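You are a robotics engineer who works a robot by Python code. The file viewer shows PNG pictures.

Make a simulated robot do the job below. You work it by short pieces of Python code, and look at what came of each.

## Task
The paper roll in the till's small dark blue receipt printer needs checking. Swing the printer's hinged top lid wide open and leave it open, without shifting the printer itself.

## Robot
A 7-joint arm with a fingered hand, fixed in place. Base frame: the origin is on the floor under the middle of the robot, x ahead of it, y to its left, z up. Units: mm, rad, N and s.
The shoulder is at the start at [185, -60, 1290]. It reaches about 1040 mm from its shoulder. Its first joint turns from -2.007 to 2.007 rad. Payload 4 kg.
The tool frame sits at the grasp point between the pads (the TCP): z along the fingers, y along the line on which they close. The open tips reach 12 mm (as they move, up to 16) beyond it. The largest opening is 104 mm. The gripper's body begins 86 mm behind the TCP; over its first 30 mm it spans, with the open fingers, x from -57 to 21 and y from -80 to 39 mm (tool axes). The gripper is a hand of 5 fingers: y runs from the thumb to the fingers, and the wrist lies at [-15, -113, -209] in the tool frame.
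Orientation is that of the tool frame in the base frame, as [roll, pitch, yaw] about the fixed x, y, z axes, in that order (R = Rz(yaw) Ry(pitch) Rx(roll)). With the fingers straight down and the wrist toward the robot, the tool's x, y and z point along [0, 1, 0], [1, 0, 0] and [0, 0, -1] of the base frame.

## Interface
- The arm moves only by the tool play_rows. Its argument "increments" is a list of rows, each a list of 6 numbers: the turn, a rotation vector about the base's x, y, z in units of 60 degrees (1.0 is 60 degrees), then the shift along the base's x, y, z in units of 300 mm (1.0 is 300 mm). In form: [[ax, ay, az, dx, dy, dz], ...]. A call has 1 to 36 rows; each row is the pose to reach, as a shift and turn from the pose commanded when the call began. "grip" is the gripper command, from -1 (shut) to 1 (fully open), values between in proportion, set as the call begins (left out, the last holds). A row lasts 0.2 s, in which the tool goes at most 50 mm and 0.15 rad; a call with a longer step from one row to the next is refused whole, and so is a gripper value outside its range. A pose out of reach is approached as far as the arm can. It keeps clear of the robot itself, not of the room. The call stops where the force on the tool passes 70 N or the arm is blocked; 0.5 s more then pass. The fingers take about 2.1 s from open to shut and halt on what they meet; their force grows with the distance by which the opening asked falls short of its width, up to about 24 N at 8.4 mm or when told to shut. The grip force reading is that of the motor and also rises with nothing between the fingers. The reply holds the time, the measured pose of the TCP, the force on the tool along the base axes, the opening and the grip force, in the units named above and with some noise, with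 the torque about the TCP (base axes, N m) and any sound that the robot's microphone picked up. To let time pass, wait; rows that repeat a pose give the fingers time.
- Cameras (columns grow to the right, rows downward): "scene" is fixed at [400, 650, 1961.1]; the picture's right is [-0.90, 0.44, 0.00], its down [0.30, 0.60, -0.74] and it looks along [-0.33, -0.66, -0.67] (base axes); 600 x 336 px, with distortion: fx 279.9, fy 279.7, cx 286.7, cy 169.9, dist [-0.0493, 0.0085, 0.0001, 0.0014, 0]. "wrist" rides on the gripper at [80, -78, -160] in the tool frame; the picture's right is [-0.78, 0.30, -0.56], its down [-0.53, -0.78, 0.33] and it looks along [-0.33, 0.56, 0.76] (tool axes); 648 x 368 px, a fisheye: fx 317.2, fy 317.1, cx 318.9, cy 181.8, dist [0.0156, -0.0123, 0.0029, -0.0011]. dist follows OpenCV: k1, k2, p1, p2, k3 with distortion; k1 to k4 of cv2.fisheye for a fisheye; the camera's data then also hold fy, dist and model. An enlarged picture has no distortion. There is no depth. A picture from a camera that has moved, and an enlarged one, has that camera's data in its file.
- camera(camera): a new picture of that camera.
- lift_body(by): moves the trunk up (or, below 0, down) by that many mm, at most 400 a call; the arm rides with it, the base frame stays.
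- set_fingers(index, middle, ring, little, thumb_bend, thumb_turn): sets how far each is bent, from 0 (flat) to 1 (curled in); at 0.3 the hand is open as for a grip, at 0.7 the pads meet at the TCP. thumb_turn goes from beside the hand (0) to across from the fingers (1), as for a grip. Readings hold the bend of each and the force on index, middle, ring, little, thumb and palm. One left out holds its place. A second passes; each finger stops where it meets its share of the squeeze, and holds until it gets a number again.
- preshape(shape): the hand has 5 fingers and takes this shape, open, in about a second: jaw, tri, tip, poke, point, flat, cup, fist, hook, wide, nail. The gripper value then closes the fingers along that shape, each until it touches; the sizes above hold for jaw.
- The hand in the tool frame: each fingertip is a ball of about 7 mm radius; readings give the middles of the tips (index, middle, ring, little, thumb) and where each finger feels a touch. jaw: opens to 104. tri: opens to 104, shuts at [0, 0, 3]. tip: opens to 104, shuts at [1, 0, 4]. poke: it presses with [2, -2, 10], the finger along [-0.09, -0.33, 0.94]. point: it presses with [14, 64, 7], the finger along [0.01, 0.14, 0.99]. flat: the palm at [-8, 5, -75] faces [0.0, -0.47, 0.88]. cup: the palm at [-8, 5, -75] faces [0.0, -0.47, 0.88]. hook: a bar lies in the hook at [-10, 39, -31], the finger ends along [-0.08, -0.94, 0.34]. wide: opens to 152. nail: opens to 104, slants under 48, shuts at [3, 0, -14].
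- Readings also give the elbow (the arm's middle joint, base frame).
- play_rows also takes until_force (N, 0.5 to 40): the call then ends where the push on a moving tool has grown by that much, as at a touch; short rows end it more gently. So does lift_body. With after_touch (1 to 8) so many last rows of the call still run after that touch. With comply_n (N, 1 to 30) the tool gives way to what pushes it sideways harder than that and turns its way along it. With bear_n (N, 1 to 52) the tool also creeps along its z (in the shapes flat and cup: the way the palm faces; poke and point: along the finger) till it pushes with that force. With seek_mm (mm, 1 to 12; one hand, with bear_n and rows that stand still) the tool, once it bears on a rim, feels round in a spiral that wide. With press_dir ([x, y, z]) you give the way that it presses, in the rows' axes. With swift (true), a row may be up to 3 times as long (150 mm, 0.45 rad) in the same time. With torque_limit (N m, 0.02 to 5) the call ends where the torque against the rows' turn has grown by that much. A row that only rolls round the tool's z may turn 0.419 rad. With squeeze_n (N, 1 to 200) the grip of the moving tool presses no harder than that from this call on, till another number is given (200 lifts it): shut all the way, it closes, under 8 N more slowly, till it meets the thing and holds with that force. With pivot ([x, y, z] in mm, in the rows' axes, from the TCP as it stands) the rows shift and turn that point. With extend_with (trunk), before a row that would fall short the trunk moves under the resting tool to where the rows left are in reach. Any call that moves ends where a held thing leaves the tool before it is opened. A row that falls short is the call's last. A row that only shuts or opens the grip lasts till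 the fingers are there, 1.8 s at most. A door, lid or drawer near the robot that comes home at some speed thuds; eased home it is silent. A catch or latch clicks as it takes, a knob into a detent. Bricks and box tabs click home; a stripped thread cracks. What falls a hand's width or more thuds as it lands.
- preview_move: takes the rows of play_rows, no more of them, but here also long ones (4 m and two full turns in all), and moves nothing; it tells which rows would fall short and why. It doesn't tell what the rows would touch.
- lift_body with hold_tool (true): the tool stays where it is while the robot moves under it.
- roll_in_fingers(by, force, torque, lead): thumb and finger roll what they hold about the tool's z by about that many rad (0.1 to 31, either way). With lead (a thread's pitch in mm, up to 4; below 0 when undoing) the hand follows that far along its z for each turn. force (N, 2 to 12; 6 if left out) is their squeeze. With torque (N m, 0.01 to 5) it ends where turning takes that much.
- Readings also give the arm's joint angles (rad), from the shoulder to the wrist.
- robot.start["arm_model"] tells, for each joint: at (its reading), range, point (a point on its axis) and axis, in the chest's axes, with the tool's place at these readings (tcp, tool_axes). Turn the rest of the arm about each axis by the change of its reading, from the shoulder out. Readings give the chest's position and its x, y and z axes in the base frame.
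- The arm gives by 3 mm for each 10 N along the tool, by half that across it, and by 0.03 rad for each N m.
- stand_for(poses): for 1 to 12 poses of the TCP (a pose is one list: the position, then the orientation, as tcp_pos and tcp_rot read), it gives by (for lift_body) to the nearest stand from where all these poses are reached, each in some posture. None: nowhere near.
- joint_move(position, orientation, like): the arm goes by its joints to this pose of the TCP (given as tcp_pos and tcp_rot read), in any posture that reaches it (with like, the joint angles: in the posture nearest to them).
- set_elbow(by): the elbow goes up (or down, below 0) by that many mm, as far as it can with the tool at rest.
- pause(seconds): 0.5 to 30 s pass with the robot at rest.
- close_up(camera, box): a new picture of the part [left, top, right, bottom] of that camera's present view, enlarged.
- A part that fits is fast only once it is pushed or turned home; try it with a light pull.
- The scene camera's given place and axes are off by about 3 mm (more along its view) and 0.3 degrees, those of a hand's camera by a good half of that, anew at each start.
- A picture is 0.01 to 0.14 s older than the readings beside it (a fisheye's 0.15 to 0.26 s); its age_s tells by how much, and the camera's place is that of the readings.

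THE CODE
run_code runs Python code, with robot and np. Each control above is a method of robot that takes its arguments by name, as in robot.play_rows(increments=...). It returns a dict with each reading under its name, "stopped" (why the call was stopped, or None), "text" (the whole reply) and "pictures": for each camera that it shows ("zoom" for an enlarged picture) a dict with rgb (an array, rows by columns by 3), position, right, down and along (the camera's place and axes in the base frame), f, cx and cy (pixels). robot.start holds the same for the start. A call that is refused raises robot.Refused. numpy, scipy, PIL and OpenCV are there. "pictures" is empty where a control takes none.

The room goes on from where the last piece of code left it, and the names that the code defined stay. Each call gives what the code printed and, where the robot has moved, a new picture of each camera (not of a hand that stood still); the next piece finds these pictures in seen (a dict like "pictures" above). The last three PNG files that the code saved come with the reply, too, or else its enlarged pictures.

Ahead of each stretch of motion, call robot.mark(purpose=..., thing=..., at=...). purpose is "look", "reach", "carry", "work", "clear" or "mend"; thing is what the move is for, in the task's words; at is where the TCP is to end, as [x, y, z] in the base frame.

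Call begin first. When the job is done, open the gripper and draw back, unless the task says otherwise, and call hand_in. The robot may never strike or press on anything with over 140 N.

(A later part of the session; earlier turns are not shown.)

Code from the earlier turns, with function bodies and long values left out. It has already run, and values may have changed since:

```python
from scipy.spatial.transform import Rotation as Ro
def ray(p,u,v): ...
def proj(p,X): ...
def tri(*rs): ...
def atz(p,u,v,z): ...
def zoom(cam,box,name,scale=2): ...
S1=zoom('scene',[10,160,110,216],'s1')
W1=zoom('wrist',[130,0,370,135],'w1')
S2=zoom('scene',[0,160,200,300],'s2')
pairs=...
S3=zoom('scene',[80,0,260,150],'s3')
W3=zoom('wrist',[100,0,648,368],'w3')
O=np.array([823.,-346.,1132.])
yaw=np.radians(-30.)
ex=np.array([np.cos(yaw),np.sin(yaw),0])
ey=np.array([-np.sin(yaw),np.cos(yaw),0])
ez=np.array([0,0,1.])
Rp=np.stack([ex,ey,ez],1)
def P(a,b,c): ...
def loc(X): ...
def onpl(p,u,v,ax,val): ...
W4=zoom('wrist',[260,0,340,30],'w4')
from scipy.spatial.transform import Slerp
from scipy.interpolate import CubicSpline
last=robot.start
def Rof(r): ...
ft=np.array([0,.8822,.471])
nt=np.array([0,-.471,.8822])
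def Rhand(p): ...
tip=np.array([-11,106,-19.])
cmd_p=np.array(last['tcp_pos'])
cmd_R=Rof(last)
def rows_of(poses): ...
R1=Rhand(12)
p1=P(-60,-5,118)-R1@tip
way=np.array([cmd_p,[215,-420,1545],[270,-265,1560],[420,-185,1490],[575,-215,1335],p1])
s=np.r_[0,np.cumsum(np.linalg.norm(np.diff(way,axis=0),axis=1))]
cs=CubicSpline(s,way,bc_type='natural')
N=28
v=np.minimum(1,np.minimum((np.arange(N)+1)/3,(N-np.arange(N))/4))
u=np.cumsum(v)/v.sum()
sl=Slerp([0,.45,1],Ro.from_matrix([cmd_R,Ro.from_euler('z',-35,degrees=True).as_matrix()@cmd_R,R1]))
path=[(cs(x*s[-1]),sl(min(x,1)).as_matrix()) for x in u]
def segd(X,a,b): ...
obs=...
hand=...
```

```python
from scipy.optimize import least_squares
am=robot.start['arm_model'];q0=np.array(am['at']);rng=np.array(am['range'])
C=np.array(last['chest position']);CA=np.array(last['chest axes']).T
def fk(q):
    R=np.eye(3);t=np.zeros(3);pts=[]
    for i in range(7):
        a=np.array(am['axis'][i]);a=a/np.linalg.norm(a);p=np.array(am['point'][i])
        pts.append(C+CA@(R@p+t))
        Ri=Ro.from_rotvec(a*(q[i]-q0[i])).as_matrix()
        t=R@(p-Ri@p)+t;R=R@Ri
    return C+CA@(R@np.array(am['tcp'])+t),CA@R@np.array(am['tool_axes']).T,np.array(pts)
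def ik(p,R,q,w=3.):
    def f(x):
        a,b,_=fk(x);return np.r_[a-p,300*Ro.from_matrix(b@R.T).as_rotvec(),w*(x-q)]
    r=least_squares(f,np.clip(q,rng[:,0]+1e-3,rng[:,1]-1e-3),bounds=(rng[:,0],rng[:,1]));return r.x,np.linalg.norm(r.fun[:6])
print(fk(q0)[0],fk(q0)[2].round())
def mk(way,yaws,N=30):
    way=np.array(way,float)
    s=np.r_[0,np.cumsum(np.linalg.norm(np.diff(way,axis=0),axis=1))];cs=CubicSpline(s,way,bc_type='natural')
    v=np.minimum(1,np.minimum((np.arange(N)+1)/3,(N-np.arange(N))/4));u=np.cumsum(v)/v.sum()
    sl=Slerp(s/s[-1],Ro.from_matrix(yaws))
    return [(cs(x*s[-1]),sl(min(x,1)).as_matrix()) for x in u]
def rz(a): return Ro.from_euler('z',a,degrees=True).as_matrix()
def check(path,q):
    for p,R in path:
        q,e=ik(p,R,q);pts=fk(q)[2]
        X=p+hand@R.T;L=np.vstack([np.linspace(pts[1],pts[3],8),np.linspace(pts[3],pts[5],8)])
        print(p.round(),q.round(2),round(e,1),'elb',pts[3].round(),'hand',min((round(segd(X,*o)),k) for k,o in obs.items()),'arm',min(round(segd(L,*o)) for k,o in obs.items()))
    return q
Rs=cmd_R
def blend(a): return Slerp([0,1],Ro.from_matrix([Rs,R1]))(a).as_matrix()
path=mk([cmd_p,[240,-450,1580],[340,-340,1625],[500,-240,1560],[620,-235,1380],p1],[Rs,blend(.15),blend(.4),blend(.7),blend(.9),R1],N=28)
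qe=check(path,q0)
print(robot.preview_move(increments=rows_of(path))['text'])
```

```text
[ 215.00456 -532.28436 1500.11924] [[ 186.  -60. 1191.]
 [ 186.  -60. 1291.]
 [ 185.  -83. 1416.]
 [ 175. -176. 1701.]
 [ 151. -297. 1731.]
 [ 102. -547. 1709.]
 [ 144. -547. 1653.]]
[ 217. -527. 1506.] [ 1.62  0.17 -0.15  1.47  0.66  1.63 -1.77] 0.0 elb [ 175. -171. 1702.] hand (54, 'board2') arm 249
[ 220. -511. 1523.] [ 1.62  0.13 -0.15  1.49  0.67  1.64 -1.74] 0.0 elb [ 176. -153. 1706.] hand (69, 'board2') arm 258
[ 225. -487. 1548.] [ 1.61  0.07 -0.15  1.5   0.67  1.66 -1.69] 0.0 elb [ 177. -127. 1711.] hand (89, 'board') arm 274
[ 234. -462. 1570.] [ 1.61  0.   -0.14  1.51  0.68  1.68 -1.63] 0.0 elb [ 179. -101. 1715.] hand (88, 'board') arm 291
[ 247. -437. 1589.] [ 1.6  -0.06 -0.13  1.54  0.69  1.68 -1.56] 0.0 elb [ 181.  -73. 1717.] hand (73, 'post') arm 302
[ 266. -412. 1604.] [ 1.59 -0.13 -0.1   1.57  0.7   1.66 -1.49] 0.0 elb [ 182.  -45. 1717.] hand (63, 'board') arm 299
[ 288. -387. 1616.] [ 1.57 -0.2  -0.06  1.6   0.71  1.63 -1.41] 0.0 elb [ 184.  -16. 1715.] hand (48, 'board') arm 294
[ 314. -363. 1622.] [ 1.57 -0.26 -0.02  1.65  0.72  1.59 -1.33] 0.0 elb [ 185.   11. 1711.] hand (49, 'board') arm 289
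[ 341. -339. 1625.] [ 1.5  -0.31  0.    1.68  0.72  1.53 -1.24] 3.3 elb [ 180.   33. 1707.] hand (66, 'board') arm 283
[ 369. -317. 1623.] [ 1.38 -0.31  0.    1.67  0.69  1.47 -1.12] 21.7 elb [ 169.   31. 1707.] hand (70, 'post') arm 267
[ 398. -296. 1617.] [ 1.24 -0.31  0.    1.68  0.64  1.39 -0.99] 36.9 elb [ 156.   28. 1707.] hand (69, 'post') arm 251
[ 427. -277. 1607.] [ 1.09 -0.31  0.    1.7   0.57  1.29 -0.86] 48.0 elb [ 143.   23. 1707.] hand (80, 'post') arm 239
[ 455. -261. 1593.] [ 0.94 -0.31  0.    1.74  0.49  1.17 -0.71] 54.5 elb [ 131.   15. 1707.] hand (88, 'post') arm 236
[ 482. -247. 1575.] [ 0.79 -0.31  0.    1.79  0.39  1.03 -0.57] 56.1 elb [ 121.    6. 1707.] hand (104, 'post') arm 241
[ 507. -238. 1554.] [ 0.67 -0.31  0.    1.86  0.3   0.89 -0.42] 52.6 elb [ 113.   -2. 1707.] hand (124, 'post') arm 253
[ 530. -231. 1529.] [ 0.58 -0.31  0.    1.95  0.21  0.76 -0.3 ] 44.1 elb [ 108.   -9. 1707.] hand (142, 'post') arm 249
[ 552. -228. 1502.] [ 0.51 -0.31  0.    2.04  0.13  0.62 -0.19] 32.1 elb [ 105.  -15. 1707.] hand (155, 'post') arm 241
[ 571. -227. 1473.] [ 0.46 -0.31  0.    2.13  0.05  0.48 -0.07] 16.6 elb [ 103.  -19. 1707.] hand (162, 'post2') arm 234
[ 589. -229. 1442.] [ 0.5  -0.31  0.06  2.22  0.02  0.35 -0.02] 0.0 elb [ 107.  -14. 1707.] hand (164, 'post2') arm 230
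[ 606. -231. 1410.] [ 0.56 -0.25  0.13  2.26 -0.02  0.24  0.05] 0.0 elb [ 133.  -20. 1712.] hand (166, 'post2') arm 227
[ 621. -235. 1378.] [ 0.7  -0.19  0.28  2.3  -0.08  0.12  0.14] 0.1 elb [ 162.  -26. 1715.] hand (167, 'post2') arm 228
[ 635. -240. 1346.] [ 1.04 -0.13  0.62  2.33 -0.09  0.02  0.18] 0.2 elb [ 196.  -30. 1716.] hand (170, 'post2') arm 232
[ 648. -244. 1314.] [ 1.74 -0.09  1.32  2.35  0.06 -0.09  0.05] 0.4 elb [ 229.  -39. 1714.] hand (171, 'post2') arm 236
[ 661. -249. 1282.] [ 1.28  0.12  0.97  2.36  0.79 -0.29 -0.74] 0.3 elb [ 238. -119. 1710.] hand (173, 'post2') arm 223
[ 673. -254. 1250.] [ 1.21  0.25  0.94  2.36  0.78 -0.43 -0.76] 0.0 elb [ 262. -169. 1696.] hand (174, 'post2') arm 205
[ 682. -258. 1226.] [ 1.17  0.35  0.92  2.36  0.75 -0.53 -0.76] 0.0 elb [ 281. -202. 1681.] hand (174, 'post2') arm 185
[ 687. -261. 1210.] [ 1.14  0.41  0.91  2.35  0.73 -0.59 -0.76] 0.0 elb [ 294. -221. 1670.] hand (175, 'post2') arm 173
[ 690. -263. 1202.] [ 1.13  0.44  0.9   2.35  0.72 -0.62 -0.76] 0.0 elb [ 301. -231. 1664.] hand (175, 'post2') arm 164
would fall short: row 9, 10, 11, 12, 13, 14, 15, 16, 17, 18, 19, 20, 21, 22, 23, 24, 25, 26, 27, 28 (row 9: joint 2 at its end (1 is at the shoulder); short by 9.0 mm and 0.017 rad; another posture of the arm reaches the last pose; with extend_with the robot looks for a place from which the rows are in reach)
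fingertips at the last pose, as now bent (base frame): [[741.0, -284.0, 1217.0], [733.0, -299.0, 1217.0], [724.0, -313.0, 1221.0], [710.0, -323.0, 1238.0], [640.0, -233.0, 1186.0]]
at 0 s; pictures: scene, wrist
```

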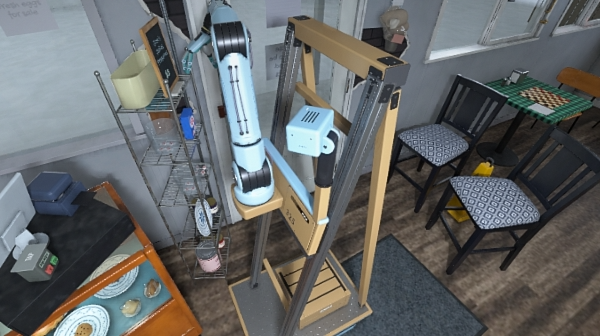

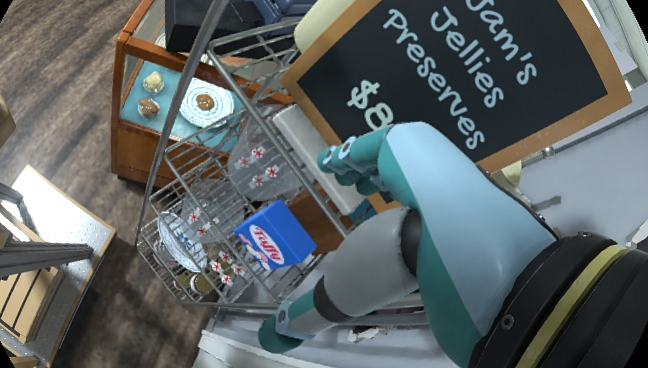

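```python
hand=np.array([[x,y,z] for x in(-50,14) for (y,z) in[(66,5),(74,-40),(40,-100),(-10,-129)]]+[[0,-66,5],[0,-60,-60],[0,-68,-129],[110,-78,-160],[80,-78,-160],[-60,-113,-209],[30,-113,-209]])
obs['boardtop']=([405,-480,1691],[329,-643,1691]);obs['boardmid']=([341,-553,1436],[367,-562,1691])
obs['bin']=([440,-450,1570],[540,-480,1570])
def segv(X,a,b):
    a=np.array(a,float);b=np.array(b,float);t=np.clip((X-a)@(b-a)/((b-a)@(b-a)),0,1);return np.linalg.norm(X-a-t[:,None]*(b-a),axis=1)
qe0,e=ik(p1,R1,np.array([.45,.2,0,2.3,0,-.5,0]));print(qe0.round(2),e,fk(qe0)[2][3])
from scipy.special import comb
def bez(Q,u):
    n=len(Q)-1;B=np.array([comb(n,k)*u**k*(1-u)**(n-k) for k in range(n+1)]).T;return B@Q
U=np.linspace(0,1,26)
def res(x):
    Q=np.vstack([q0,x.reshape(-1,7)]);qs=bez(Q,U);r=[];Ps=[];Rr=[]
    for i,q in enumerate(qs):
        p,R,pts=fk(q);Ps.append(p);Rr.append(R);X=p+hand@R.T
        d=np.min([segv(X,*o) for o in obs.values()],0)
        r+=list(np.maximum(0,min(105,55+i*15)-d)*1.5)+[600*max(0,-.17-q[1]),600*max(0,q[3]-2.42)]
    Ps=np.array(Ps);Rr=np.array(Rr)
    r+=list(np.diff(Ps,axis=0).ravel()*.5)+list(np.diff(qs,axis=0).ravel()*120)+list(np.diff(Rr,axis=0).ravel()*100)
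    r+=list(20*(Ps[-1]-p1))+list(5000*Ro.from_matrix(Rr[-1]@R1.T).as_rotvec())
    return np.array(r)
x0=np.array([q0+(qe0-q0)*k/5 for k in range(1,6)]);x0[:3,1]=-.15
sol=least_squares(res,x0.ravel(),max_nfev=40)
Q=np.vstack([q0,sol.x.reshape(-1,7)]);uu=np.linspace(0,1,300);qs=bez(Q,uu);F=[fk(q) for q in qs]
ds=[max(np.linalg.norm(F[i+1][0]-F[i][0])/50,Ro.from_matrix(F[i+1][1]@F[i][1].T).magnitude()/.15) for i in range(299)]
s=np.r_[0,np.cumsum(ds)];print(s[-1])
N=27;v=np.minimum(1,np.minimum((np.arange(N)+1)/3,(N-np.arange(N))/4));u=np.interp(np.cumsum(v)/v.sum()*s[-1],s,uu)
qq=bez(Q,u);path=[fk(q)[:2] for q in qq];path[-1]=(p1,R1)
for q,(p,R) in zip(qq,path):
    X=p+hand@R.T;print(p.round(),q.round(2),fk(q)[2][3].round(),min((round(segd(X,*o)),k) for k,o in obs.items()))
print(robot.preview_move(increments=rows_of(path))['text'])
```

```text
[ 0.29  0.3  -0.08  2.35  0.27 -0.44 -0.13] 0.04784549643242967 [ 341.77746204 -109.75963232 1684.2880981 ]
22.230634097144108
[ 212. -526. 1513.] [ 1.62  0.16 -0.16  1.47  0.67  1.63 -1.77] [ 175. -165. 1703.] (69, 'board2')
[ 207. -513. 1540.] [ 1.62  0.11 -0.19  1.47  0.68  1.64 -1.74] [ 175. -144. 1708.] (79, 'boardmid')
[ 204. -494. 1581.] [ 1.61  0.04 -0.22  1.44  0.71  1.66 -1.7 ] [ 175. -116. 1713.] (90, 'boardmid')
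[ 206. -475. 1623.] [ 1.6  -0.02 -0.24  1.41  0.73  1.67 -1.64] [ 176.  -91. 1716.] (99, 'boardmid')
[ 215. -457. 1663.] [ 1.58 -0.07 -0.25  1.36  0.76  1.68 -1.57] [ 176.  -70. 1717.] (103, 'boardmid')
[ 233. -439. 1701.] [ 1.55 -0.11 -0.25  1.31  0.78  1.68 -1.5 ] [ 176.  -53. 1717.] (102, 'boardtop')
[ 260. -423. 1733.] [ 1.51 -0.14 -0.23  1.26  0.8   1.66 -1.41] [ 176.  -40. 1716.] (102, 'boardtop')
[ 298. -411. 1755.] [ 1.45 -0.16 -0.19  1.24  0.81  1.62 -1.33] [ 176.  -32. 1716.] (103, 'board')
[ 341. -402. 1764.] [ 1.4  -0.17 -0.13  1.24  0.81  1.55 -1.24] [ 175.  -28. 1716.] (101, 'board')
[ 386. -395. 1761.] [ 1.34 -0.18 -0.07  1.26  0.79  1.47 -1.18] [ 175.  -27. 1715.] (106, 'board')
[ 429. -389. 1748.] [ 1.28 -0.18 -0.02  1.31  0.77  1.38 -1.12] [ 176.  -27. 1715.] (108, 'board')
[ 469. -383. 1729.] [ 1.23 -0.17  0.04  1.37  0.75  1.29 -1.07] [ 176.  -27. 1715.] (104, 'board')
[ 507. -375. 1704.] [ 1.19 -0.17  0.09  1.43  0.72  1.19 -1.03] [ 177.  -28. 1716.] (119, 'board')
[ 540. -366. 1675.] [ 1.14 -0.16  0.14  1.51  0.7   1.09 -0.99] [ 178.  -30. 1716.] (121, 'post2')
[ 570. -356. 1642.] [ 1.1  -0.16  0.18  1.58  0.67  0.99 -0.95] [ 180.  -32. 1716.] (104, 'post2')
[ 596. -345. 1607.] [ 1.06 -0.15  0.22  1.66  0.65  0.88 -0.92] [ 182.  -35. 1716.] (102, 'post2')
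[ 618. -333. 1569.] [ 1.02 -0.14  0.25  1.74  0.62  0.77 -0.88] [ 185.  -39. 1716.] (116, 'post2')
[ 636. -322. 1529.] [ 0.99 -0.12  0.28  1.83  0.6   0.65 -0.84] [ 189.  -44. 1717.] (130, 'post2')
[ 651. -312. 1487.] [ 0.95 -0.1   0.31  1.91  0.58  0.52 -0.8 ] [ 195.  -50. 1717.] (132, 'post2')
[ 662. -304. 1444.] [ 0.92 -0.07  0.34  2.    0.56  0.38 -0.76] [ 203.  -60. 1717.] (140, 'post2')
[ 671. -299. 1400.] [ 0.88 -0.02  0.35  2.08  0.55  0.23 -0.7 ] [ 214.  -72. 1716.] (148, 'post2')
[ 678. -296. 1355.] [ 0.85  0.03  0.37  2.15  0.53  0.07 -0.65] [ 231.  -89. 1713.] (154, 'post2')
[ 683. -293. 1310.] [ 0.82  0.11  0.39  2.22  0.53 -0.1  -0.58] [ 253. -110. 1709.] (158, 'post2')
[ 688. -287. 1266.] [ 0.8   0.19  0.41  2.27  0.52 -0.27 -0.53] [ 280. -133. 1700.] (163, 'post2')
[ 690. -277. 1233.] [ 0.78  0.26  0.43  2.31  0.52 -0.39 -0.49] [ 301. -149. 1691.] (171, 'post2')
[ 691. -268. 1212.] [ 0.76  0.31  0.44  2.34  0.52 -0.47 -0.47] [ 315. -160. 1684.] (178, 'post2')
[ 690. -263. 1202.] [ 0.76  0.33  0.45  2.35  0.52 -0.5  -0.46] [ 322. -165. 1681.] (183, 'post2')
every row is in reach
fingertips at the last pose, as now bent (base frame): [[741.0, -284.0, 1217.0], [733.0, -299.0, 1217.0], [724.0, -313.0, 1221.0], [710.0, -323.0, 1238.0], [640.0, -233.0, 1186.0]]
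at 0 s; pictures: scene, wrist
```

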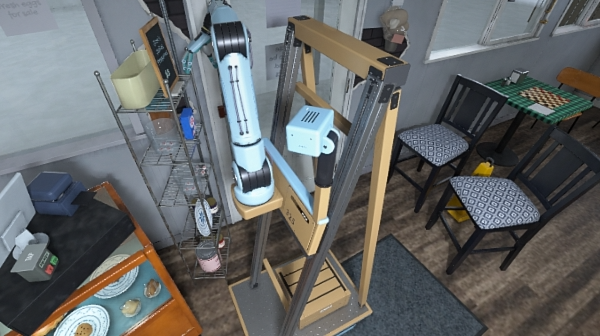

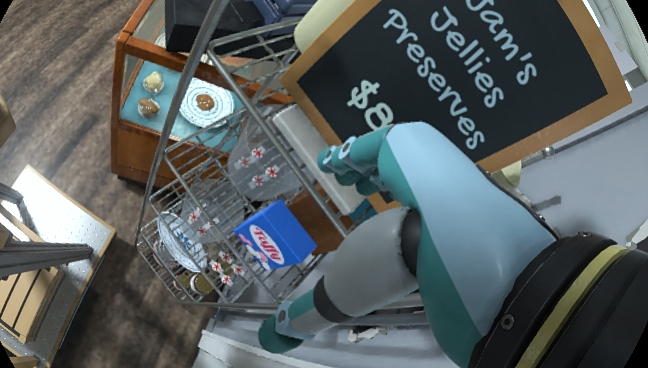

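```python
def play(poses,**kw):
    global cmd_p,cmd_R,last
    r=robot.play_rows(increments=rows_of(poses),**kw);last=r
    if r['stopped']: cmd_p=np.array(r['tcp_pos']);cmd_R=Rof(r)
    else: cmd_p,cmd_R=np.array(poses[-1][0]),poses[-1][1]
    print(r['text']);return r
send=np.interp(u[20],uu,s)
N=24;v=np.minimum(1,np.minimum((np.arange(N)+1)/3,(N-np.arange(N))/3));u1=np.interp(np.cumsum(v)/v.sum()*send,s,uu)
leg1=[fk(q)[:2] for q in bez(Q,u1)]
pv=robot.preview_move(increments=rows_of(leg1))['text'];print(pv)
assert 'every row' in pv
robot.mark(purpose='reach',thing="receipt printer's lid",at=[float(x) for x in leg1[-1][0]])
r=play(leg1)
if not r['stopped']:
    last=robot.preshape(shape='flat');print(last['text'])
    WA=robot.camera(camera='wrist')['pictures']['wrist']
    print(proj(WA,[P(0,60,0),P(0,-60,0),P(140,60,124),P(140,-60,124)]))
```

```text
every row is in reach
fingertips at the last pose, as now bent (base frame): [[725.0, -309.0, 1412.0], [721.0, -325.0, 1413.0], [714.0, -341.0, 1418.0], [704.0, -352.0, 1437.0], [615.0, -280.0, 1385.0]]
time: 6.1
tcp_pos: [669.2, -295.0, 1402.6]
tcp_rot: [2.902, 0.069, 1.246]
contact_force: [0.8, -0.2, -0.4]
torque: [-0.01, -0.01, 0.03]
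grip_width: 103.8
grip_force: 0.1
shape: jaw
bend: [0.3, 0.3, 0.3, 0.3, 0.3, 0.97]
finger forces: [0.0, 0.0, 0.0, 0.0, 0.0, 0.1]
fingertips: [[5.5, 57.5, 2.8], [-11.6, 58.2, 3.3], [-28.6, 58.3, -0.4], [-43.2, 56.9, -19.4], [-0.2, -59.3, 1.8]]
joint angles: [1.234, -0.045, 0.702, 2.077, 0.571, 0.251, -0.719]
elbow: [214.5, -58.6, 1712.9]
joints allow a turn about the tool's z of: [0.0, -3.491]
trunk travel left (down, up): [-825.0, 85.0]
chest position: [187.1, -1.1, 1289.7]
chest axes: [[1.0, 0.0, -0.0012], [0.0, 1.0, 0.0013], [0.0012, -0.0013, 1.0]]
time: 7.0
tcp_pos: [669.1, -295.0, 1402.6]
tcp_rot: [2.902, 0.069, 1.246]
contact_force: [0.0, 0.0, -0.1]
torque: [0.02, 0.02, -0.01]
grip_width: 0.0
grip_force: 0.1
shape: flat
bend: [0.01, 0.01, 0.03, 0.06, 0.34, 0.2]
finger forces: [0.1, 0.0, 0.1, 0.1, 0.0, 0.0]
fingertips: [[11.0, 94.4, -21.0], [-10.8, 104.9, -17.5], [-32.1, 94.2, -19.7], [-52.6, 72.9, -31.1], [49.3, 51.6, -45.1]]
joint angles: [1.234, -0.045, 0.702, 2.077, 0.571, 0.251, -0.719]
elbow: [214.5, -58.6, 1712.9]
trunk travel left (down, up): [-825.0, 85.0]
chest position: [187.1, -1.1, 1289.7]
chest axes: [[1.0, 0.0, -0.0013], [0.0, 1.0, 0.0013], [0.0013, -0.0013, 1.0]]
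[[185.99330238 189.31375276]
 [242.99621182 242.3535519 ]
 [270.40274328 103.49543652]
 [322.40138205 156.5922919 ]]
at 7 s; pictures: scene, wrist
```

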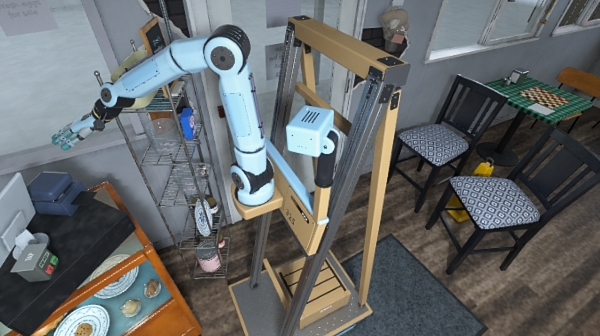

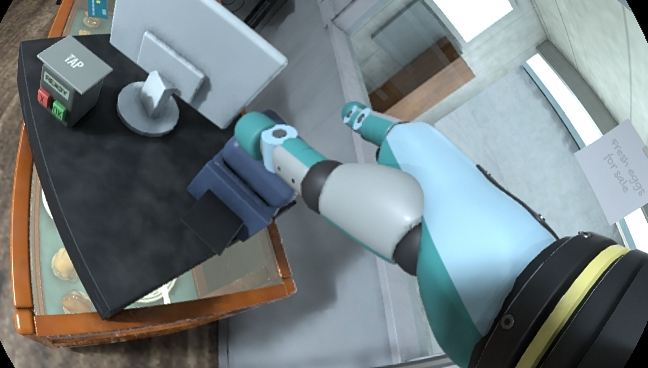

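```python
WA1=zoom('wrist',[170,100,320,260],'wa1')
for k,(q) in {'tray':P(-73.1,35.5,45),'tray2':P(-73.8,-33.2,45),'ft':P(0,59.6,75.5),'ft2':P(0,-59.6,75.5),'lid':P(21.2,52.7,119.9)}.items(): print(k,proj(WA1,q))
```

```text
tray [[153.25258669 959.01232364]]
tray2 [[ 477.35833824 1234.33385289]]
ft [[388.92771665 527.16292371]]
ft2 [[881.57646503 977.12304172]]
lid [[608.38415436 362.79502386]]
at 7 s; pictures: wa1.png
```

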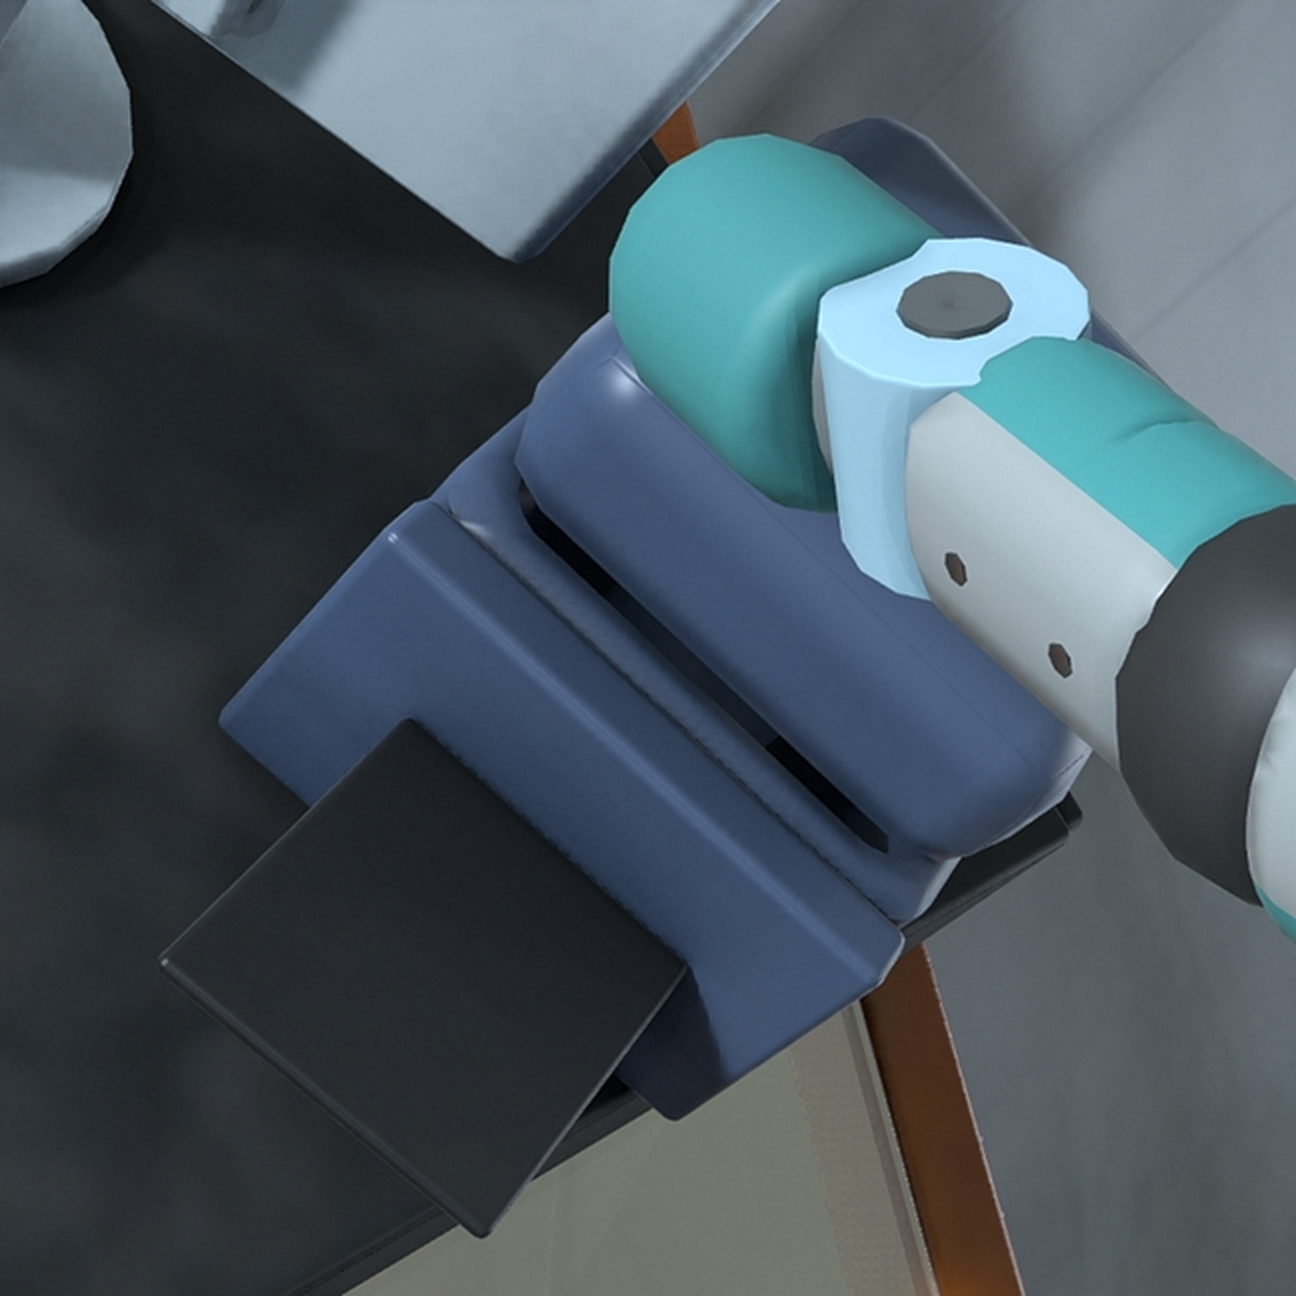

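```python
tip=np.array([-10.8,104.9,-17.5])
def tiploc(r=None):
    r=r or last;return loc(np.array(r['tcp_pos'])+Rof(r)@np.array(r['fingertips'][1]))
print(tiploc())
def pose(a,b,c,pitch):
    R=Rhand(pitch);return (P(a,b,c)-R@tip,R)
def line(goal,N):
    t=np.arange(1,N+1)/N;e=t*t*(3-2*t);sl=Slerp([0,1],Ro.from_matrix([cmd_R,goal[1]]))
    return [(cmd_p+(goal[0]-cmd_p)*x,sl(x).as_matrix()) for x in e]
g=pose(-38,-5,90,12);leg=line(g,10)
for p,R in leg: print(loc(p+R@tip),loc(p))
pv=robot.preview_move(increments=rows_of(leg))['text'];print(pv)
assert 'every row' in pv
robot.mark(purpose='reach',thing="receipt printer's lid",at=[float(x) for x in g[0]])
r=play(leg);print(tiploc())
WB=robot.camera(camera='wrist')['pictures']['wrist']
c=proj(WB,[P(0,60,60),P(0,-60,60),P(20,60,124),P(20,-60,124)]);print(c)
WB1=zoom('wrist',[int(c[:,0].min()-10),int(c[:,1].min()-10),int(c[:,0].max()+10),int(c[:,1].max()+10)],'wb1')
SB1=zoom('scene',[10,160,110,216],'sb1')
```

```text
[-61.4 -21.2 313.1]
[-57.7 -23.4 304.6] [-155.   -34.   261.6]
[-56.  -21.9 287.9] [-153.3  -30.9  244.6]
[-53.6 -19.8 263.2] [-150.9  -26.3  219.5]
[-50.7 -17.2 233.2] [-148.   -20.7  189.1]
[-47.6 -14.5 200.6] [-144.8  -14.7  156. ]
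[-44.7 -11.7 167.9] [-141.6   -8.6  122.8]
[-42.   -9.1 137.8] [-138.6   -3.    92.4]
[-39.9  -7.  113. ] [-136.2    1.5   67.4]
[-38.5  -5.5  96.2] [-134.5    4.7   50.4]
[-38.  -5.  90.] [-133.9    5.8   44.1]
every row is in reach
fingertips at the last pose, as now bent (base frame): [[787.0, -305.0, 1224.0], [786.0, -330.0, 1223.0], [766.0, -342.0, 1223.0], [734.0, -348.0, 1228.0], [764.0, -248.0, 1235.0]]
time: 9.7
tcp_pos: [707.4, -271.7, 1176.9]
tcp_rot: [2.863, 0.001, 1.045]
contact_force: [0.7, 0.2, -0.4]
torque: [0.0, -0.01, -0.01]
grip_width: 0.0
grip_force: 0.1
shape: flat
bend: [0.01, 0.0, 0.0, 0.02, 0.32, 0.0]
finger forces: [0.1, 0.1, 0.1, 0.1, 0.0, 0.0]
fingertips: [[11.0, 94.4, -21.0], [-10.2, 106.7, -20.1], [-33.5, 98.4, -23.6], [-54.5, 74.8, -32.9], [40.5, 56.5, -47.4]]
joint angles: [0.714, 0.408, 0.41, 2.309, 0.496, -0.546, -0.449]
elbow: [348.2, -180.5, 1665.3]
joints allow a turn about the tool's z of: [5.76, -4.189]
trunk travel left (down, up): [-825.0, 85.0]
chest position: [187.3, -1.3, 1289.2]
chest axes: [[1.0, 0.0, -0.0014], [0.0, 1.0, 0.0015], [0.0014, -0.0015, 1.0]]
[-40.2  -3.8  93.6]
[[298.00057277  78.02302291]
 [394.2191077  154.76006787]
 [346.96639569  19.25005048]
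 [439.85264778 105.13314521]]
at 10 s; pictures: scene, wrist, wb1.png, sb1.png
```

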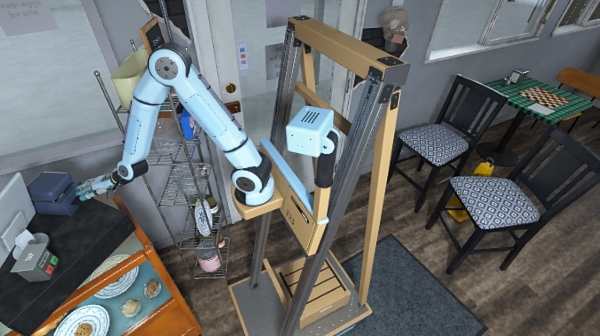

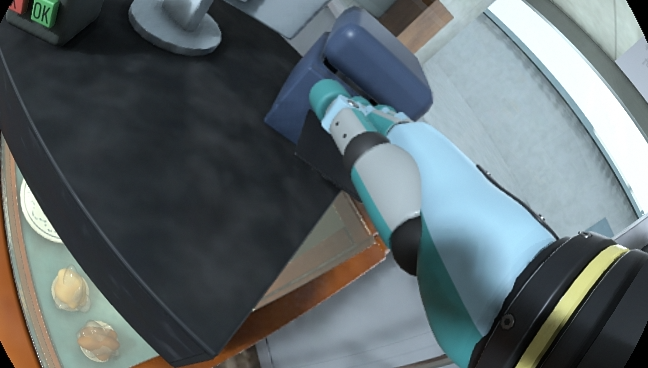

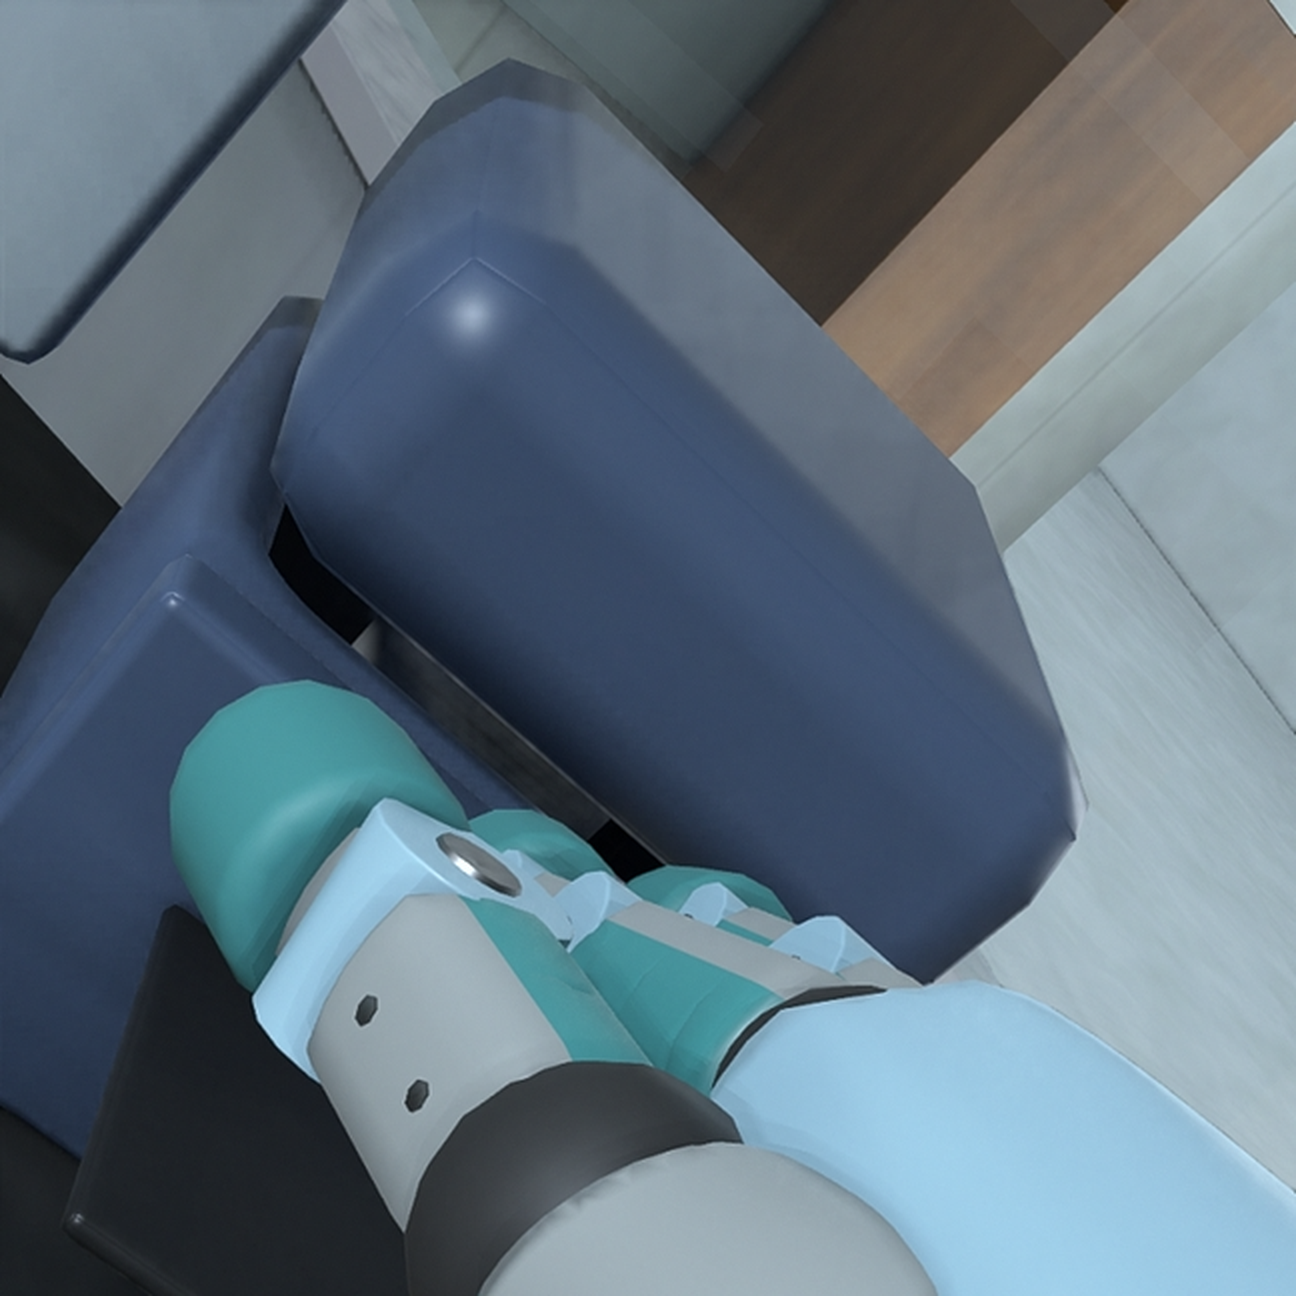

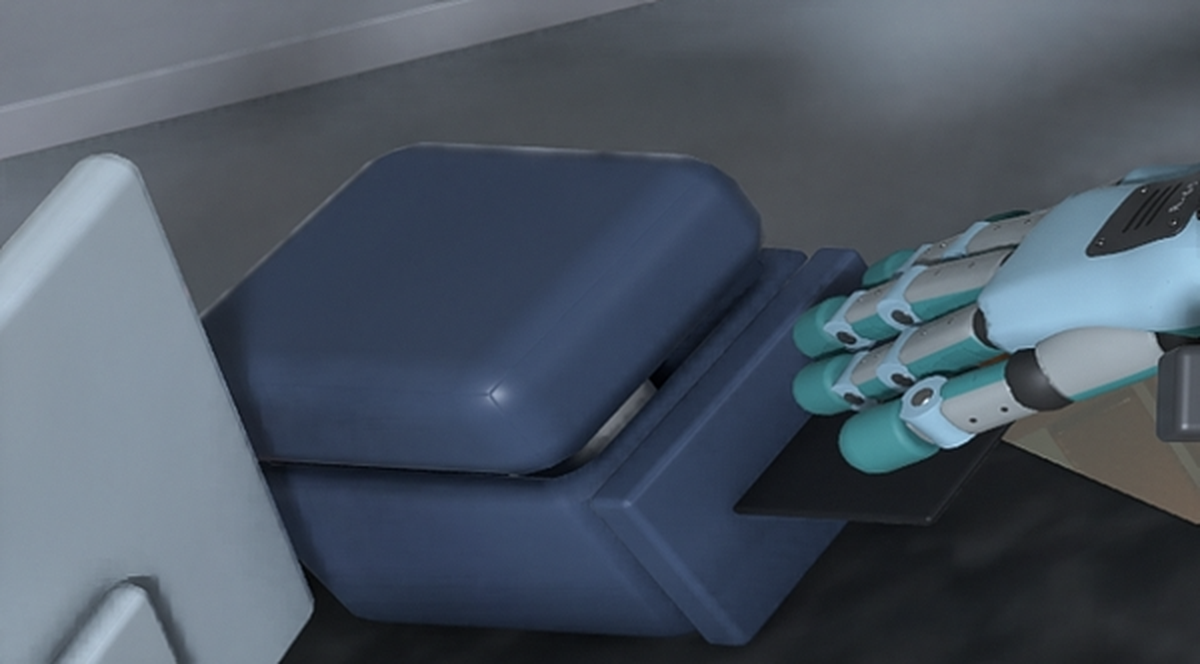

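```python
def lineaz(p,pts):
    out=[]
    for u,v in pts:
        o,d=ray(p,u,v);o=Rp.T@(o-O);d=Rp.T@d
        out.append((o[0],o[2],d[2]/d[0]))
    a0,z0,m=np.mean(out,0);return m,z0-m*a0   # z=m a+k
L={'lid low B':lineaz(WB1,[(378,618),(603,820)]),'lid low A':lineaz(WA1,[(610,585),(775,735)]),'lid low S':lineaz(S1,[(600,430),(650,378)]),'lid low W':lineaz(W4,[(258,420),(150,250)]),
'body B':lineaz(WB1,[(352,645),(470,762)]),'body A':lineaz(WA1,[(598,597),(764,748)]),'body S':lineaz(S1,[(610,445),(657,392)]),'body W':lineaz(W4,[(240,445),(120,250)]),
'panel back A':lineaz(WA1,[(600,645),(800,835)]),'panel back B':lineaz(WB1,[(230,590),(330,685)]),'panel back S':lineaz(S1,[(650,438),(780,295)]),
'lid rear top B':lineaz(WB1,[(690,182),(950,460)]),'lid rear top S':lineaz(S1,[(250,272),(350,178)]),'lid rear top A':lineaz(WA1,[(960,170),(1120,338)])}
for k,(m,c) in L.items(): print(k,round(np.degrees(np.arctan(m)),1),[round(m*a+c,1) for a in ((5,10,15,20,25) if 'rear' not in k else (120,130,140))])
def X(a,b):
    (m1,c1),(m2,c2)=L[a],L[b];x=(c2-c1)/(m1-m2);return round(x,1),round(m1*x+c1,1)
for a,b in [('lid low B','lid low A'),('lid low B','lid low S'),('lid low A','lid low S'),('body B','body A'),('panel back A','panel back B'),('lid rear top B','lid rear top A'),('lid rear top B','lid rear top S')]: print(a,b,X(a,b))
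print('panel corner',loc(tri(ray(WB1,173,600),ray(WA1,393,538))[0]),'tray',loc(tri(ray(WB1,75,1220),ray(WA1,165,963))[0]))
print('lid corner',loc(tri(ray(WB1,477,258),ray(WA1,612,357))[0]),loc(tri(ray(WB1,477,258),ray(S1,492,393))[0]))
print('lid low corner',loc(tri(ray(WB1,273,468),ray(WA1,515,460))[0]))
print('body rear',[onpl(WB1,283,298,1,b) for b in (55,58,60)])
print('screen low corner',loc(tri(ray(WB1,28,360),ray(WA1,515,260))[0]))
for f in last['fingertips']:
    x=np.array(last['tcp_pos'])+Rof(last)@f;print(loc(x),proj(WB1,x).round(),proj(SB1,x).round())
```

```text
lid low B -19.1 [np.float64(86.7), np.float64(84.9), np.float64(83.2), np.float64(81.5), np.float64(79.7)]
lid low A -46.1 [np.float64(97.7), np.float64(92.5), np.float64(87.3), np.float64(82.1), np.float64(76.9)]
lid low S -40.2 [np.float64(95.0), np.float64(90.7), np.float64(86.5), np.float64(82.3), np.float64(78.1)]
lid low W -38.5 [np.float64(95.3), np.float64(91.4), np.float64(87.4), np.float64(83.4), np.float64(79.5)]
body B -20.1 [np.float64(81.6), np.float64(79.8), np.float64(77.9), np.float64(76.1), np.float64(74.3)]
body A -46.5 [np.float64(93.4), np.float64(88.1), np.float64(82.8), np.float64(77.6), np.float64(72.3)]
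body S -40.4 [np.float64(88.9), np.float64(84.7), np.float64(80.4), np.float64(76.2), np.float64(71.9)]
body W -38.8 [np.float64(90.3), np.float64(86.3), np.float64(82.2), np.float64(78.2), np.float64(74.2)]
panel back A -47.4 [np.float64(83.9), np.float64(78.5), np.float64(73.0), np.float64(67.6), np.float64(62.2)]
panel back B -20.9 [np.float64(77.2), np.float64(75.3), np.float64(73.3), np.float64(71.4), np.float64(69.5)]
panel back S -40.8 [np.float64(79.2), np.float64(74.9), np.float64(70.6), np.float64(66.3), np.float64(62.0)]
lid rear top B -7.5 [np.float64(128.0), np.float64(126.7), np.float64(125.4)]
lid rear top S -35.3 [np.float64(133.2), np.float64(126.1), np.float64(119.0)]
lid rear top A -33.3 [np.float64(134.0), np.float64(127.4), np.float64(120.9)]
lid low B lid low A (np.float64(20.9), np.float64(81.2))
lid low B lid low S (np.float64(21.7), np.float64(80.9))
lid low A lid low S (np.float64(18.9), np.float64(83.2))
body B body A (np.float64(22.1), np.float64(75.3))
panel back A panel back B (np.float64(14.6), np.float64(73.5))
lid rear top B lid rear top A (np.float64(131.4), np.float64(126.5))
lid rear top B lid rear top S (np.float64(128.9), np.float64(126.9))
panel corner [-0.2 57.6 74.3] tray [-71.3  33.5  43.1]
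lid corner [ 22.3  52.6 120.3] [ 20.   52.6 120.5]
lid low corner [23.  54.2 85.9]
body rear [array([176.4,  55. ,  60.8]), array([136.6,  58. ,  71.5]), array([110.2,  60. ,  78.6])]
screen low corner [103.2  86.   47.5]
[-52.3  17.4  91. ] [[500. 924.]] [[831. 385.]]
[-40.2  -3.8  93.6] [[662. 973.]] [[832. 332.]]
[-49.2 -27.1  94.7] [[ 821. 1135.]] [[900. 281.]]
[-74.5 -48.   97.2] [[ 994. 1373.]] [[1004.  236.]]
[-95.9  47.  106. ] [[336. 842.]] [[880. 428.]]
at 10 s; pictures: none, as the robot has not moved
```

```python
tip=np.array(last['fingertips'][1])
cur=tiploc()
def shiftpath(pts,cur):
    return [(cmd_p+Rp@(np.array(x,float)-cur),cmd_R) for x in pts]
pts=[(-35,-3,91.5),(-28,-2,89),(-20,-1,87),(-12,0,85.3),(-5,0,84.5),(0,0,84.2),(3,0,84)]+[(3+.6*i,0,84) for i in range(1,22)]
leg=shiftpath(pts,cur)
robot.mark(purpose='reach',thing="receipt printer's lid",at=[float(x) for x in leg[-8][0]])
r=play(leg,until_force=1.5);print(tiploc())
SC1=zoom('scene',[10,160,110,216],'sc1')
WC1=zoom('wrist',[270,0,450,170],'wc1')
```

```text
time: 13.1
tcp_pos: [748.4, -291.8, 1167.4]
tcp_rot: [2.86, 0.002, 1.043]
contact_force: [-1.0, -0.1, -0.4]
torque: [0.0, -0.02, -0.02]
grip_width: 0.0
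grip_force: 0.1
shape: flat
bend: [0.0, 0.0, 0.0, 0.02, 0.32, 0.0]
finger forces: [0.1, 0.3, 0.1, 0.0, 0.1, 0.0]
fingertips: [[12.2, 94.2, -23.5], [-10.3, 106.7, -20.7], [-33.5, 98.4, -23.6], [-54.5, 74.8, -32.9], [40.5, 56.5, -47.4]]
joint angles: [0.674, 0.49, 0.367, 2.183, 0.522, -0.511, -0.497]
elbow: [377.5, -196.9, 1645.8]
joints allow a turn about the tool's z of: [5.76, -4.189]
trunk travel left (down, up): [-825.0, 85.0]
chest position: [187.4, -1.4, 1289.2]
chest axes: [[1.0, 0.0, -0.0014], [0.0, 1.0, 0.0015], [0.0014, -0.0015, 1.0]]
stopped in row 12: the force on the tool changed by as much as was asked; the commanded pose now lies on the row's line, as far along as the tool got
[ 5. -1. 85.]
at 13 s; pictures: scene, wrist, sc1.png, wc1.png
```

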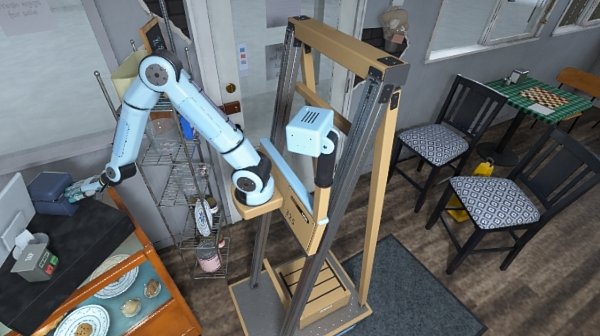

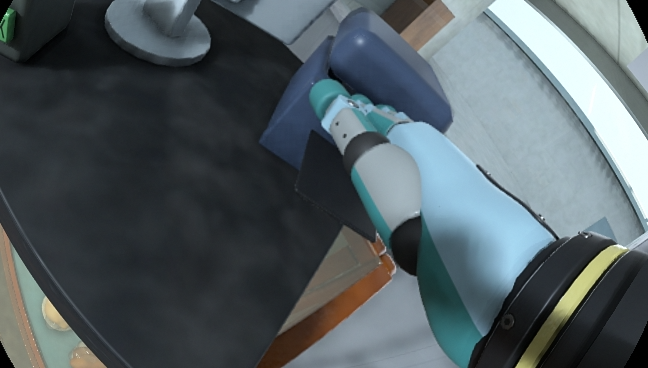

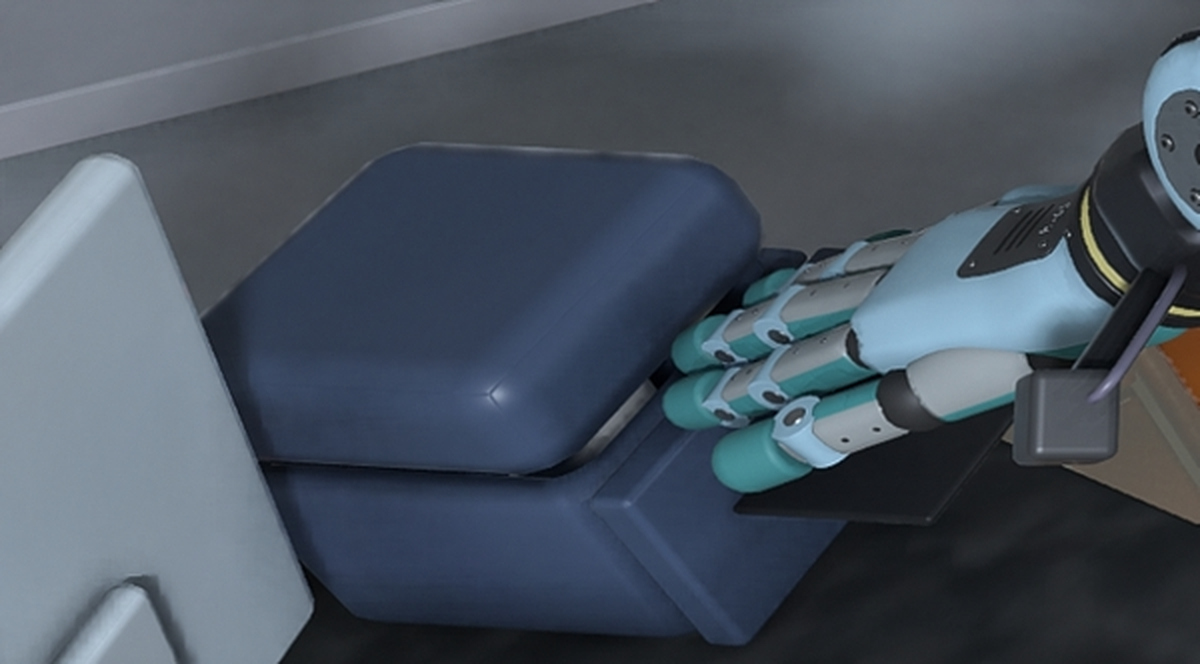

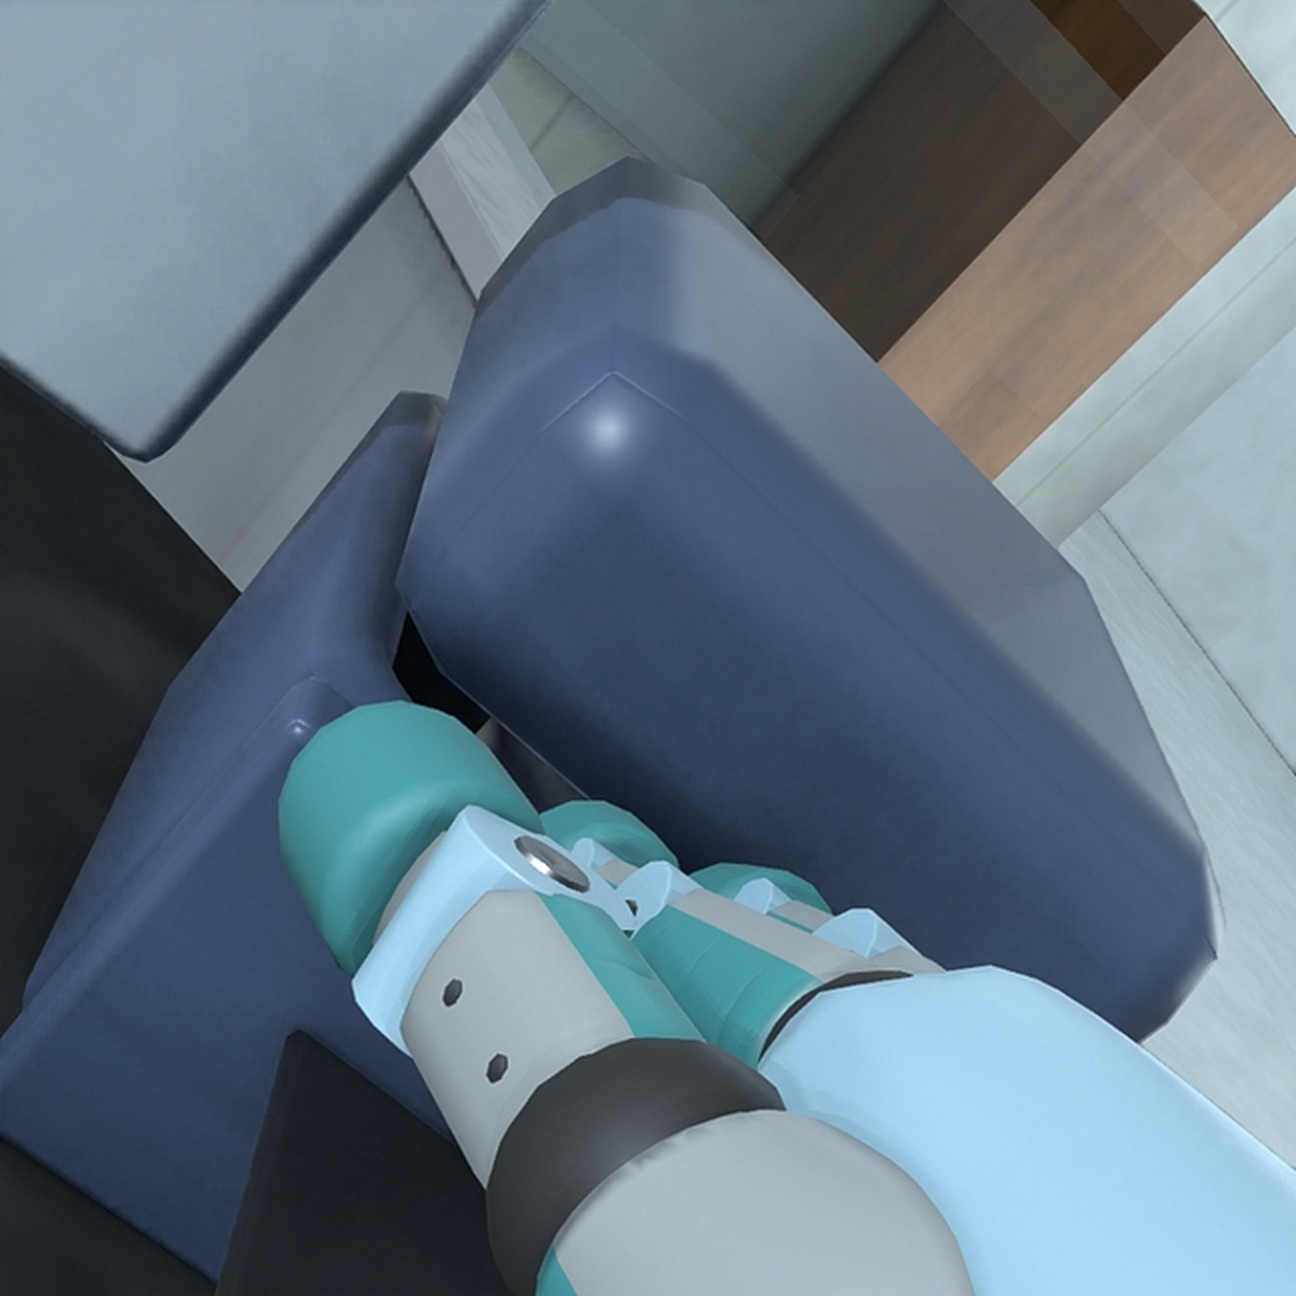

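```python
H=np.array([137.,79.])
def rot(v,th):
    c,s=np.cos(np.radians(th)),np.sin(np.radians(th));return np.array([v[0]*c+v[1]*s,-v[0]*s+v[1]*c])
cur=tiploc();v0=np.array([cur[0]+1,cur[2]+.5])-H
pts=[]
for th in [0,0,0,0,.3,.8,1.5,2.3,3.2,4.2,5.3,6.5,7.7,8.9,10,11,11.7,12,12]:
    a,c=H+rot(v0,th);pts.append((a,cur[1],c))
leg=shiftpath(pts,cur)
robot.mark(purpose='work',thing="receipt printer's lid",at=[float(x) for x in leg[-1][0]])
r=play(leg,bear_n=2,press_dir=[float(x) for x in ex]);print(tiploc())
SD1=zoom('scene',[10,160,110,216],'sd1')
WD1=zoom('wrist',[270,0,450,170],'wd1')
```

```text
time: 17.6
tcp_pos: [750.9, -292.0, 1195.4]
tcp_rot: [2.86, 0.002, 1.043]
contact_force: [-2.9, 2.1, -0.3]
torque: [-0.02, -0.07, -0.04]
grip_width: 0.0
grip_force: 0.1
shape: flat
bend: [0.01, 0.0, 0.0, 0.02, 0.32, 0.0]
finger forces: [0.1, 3.1, 0.0, 0.0, 0.1, 0.0]
fingertips: [[11.0, 92.3, -20.9], [-10.8, 107.4, -22.5], [-33.5, 98.4, -23.6], [-54.3, 73.4, -34.5], [40.5, 56.5, -47.4]]
touch: [-, [-8.7, 114.9, -21.6], -, -, -]
joint angles: [0.651, 0.433, 0.337, 2.162, 0.574, -0.438, -0.534]
elbow: [360.6, -178.6, 1658.1]
joints allow a turn about the tool's z of: [5.76, -4.014]
trunk travel left (down, up): [-825.0, 85.0]
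chest position: [187.3, -1.2, 1289.2]
chest axes: [[1.0, 0.0, -0.0013], [0.0, 1.0, 0.0014], [0.0013, -0.0014, 1.0]]
[  7.4  -0.4 114.9]
at 18 s; pictures: scene, wrist, sd1.png, wd1.png
```

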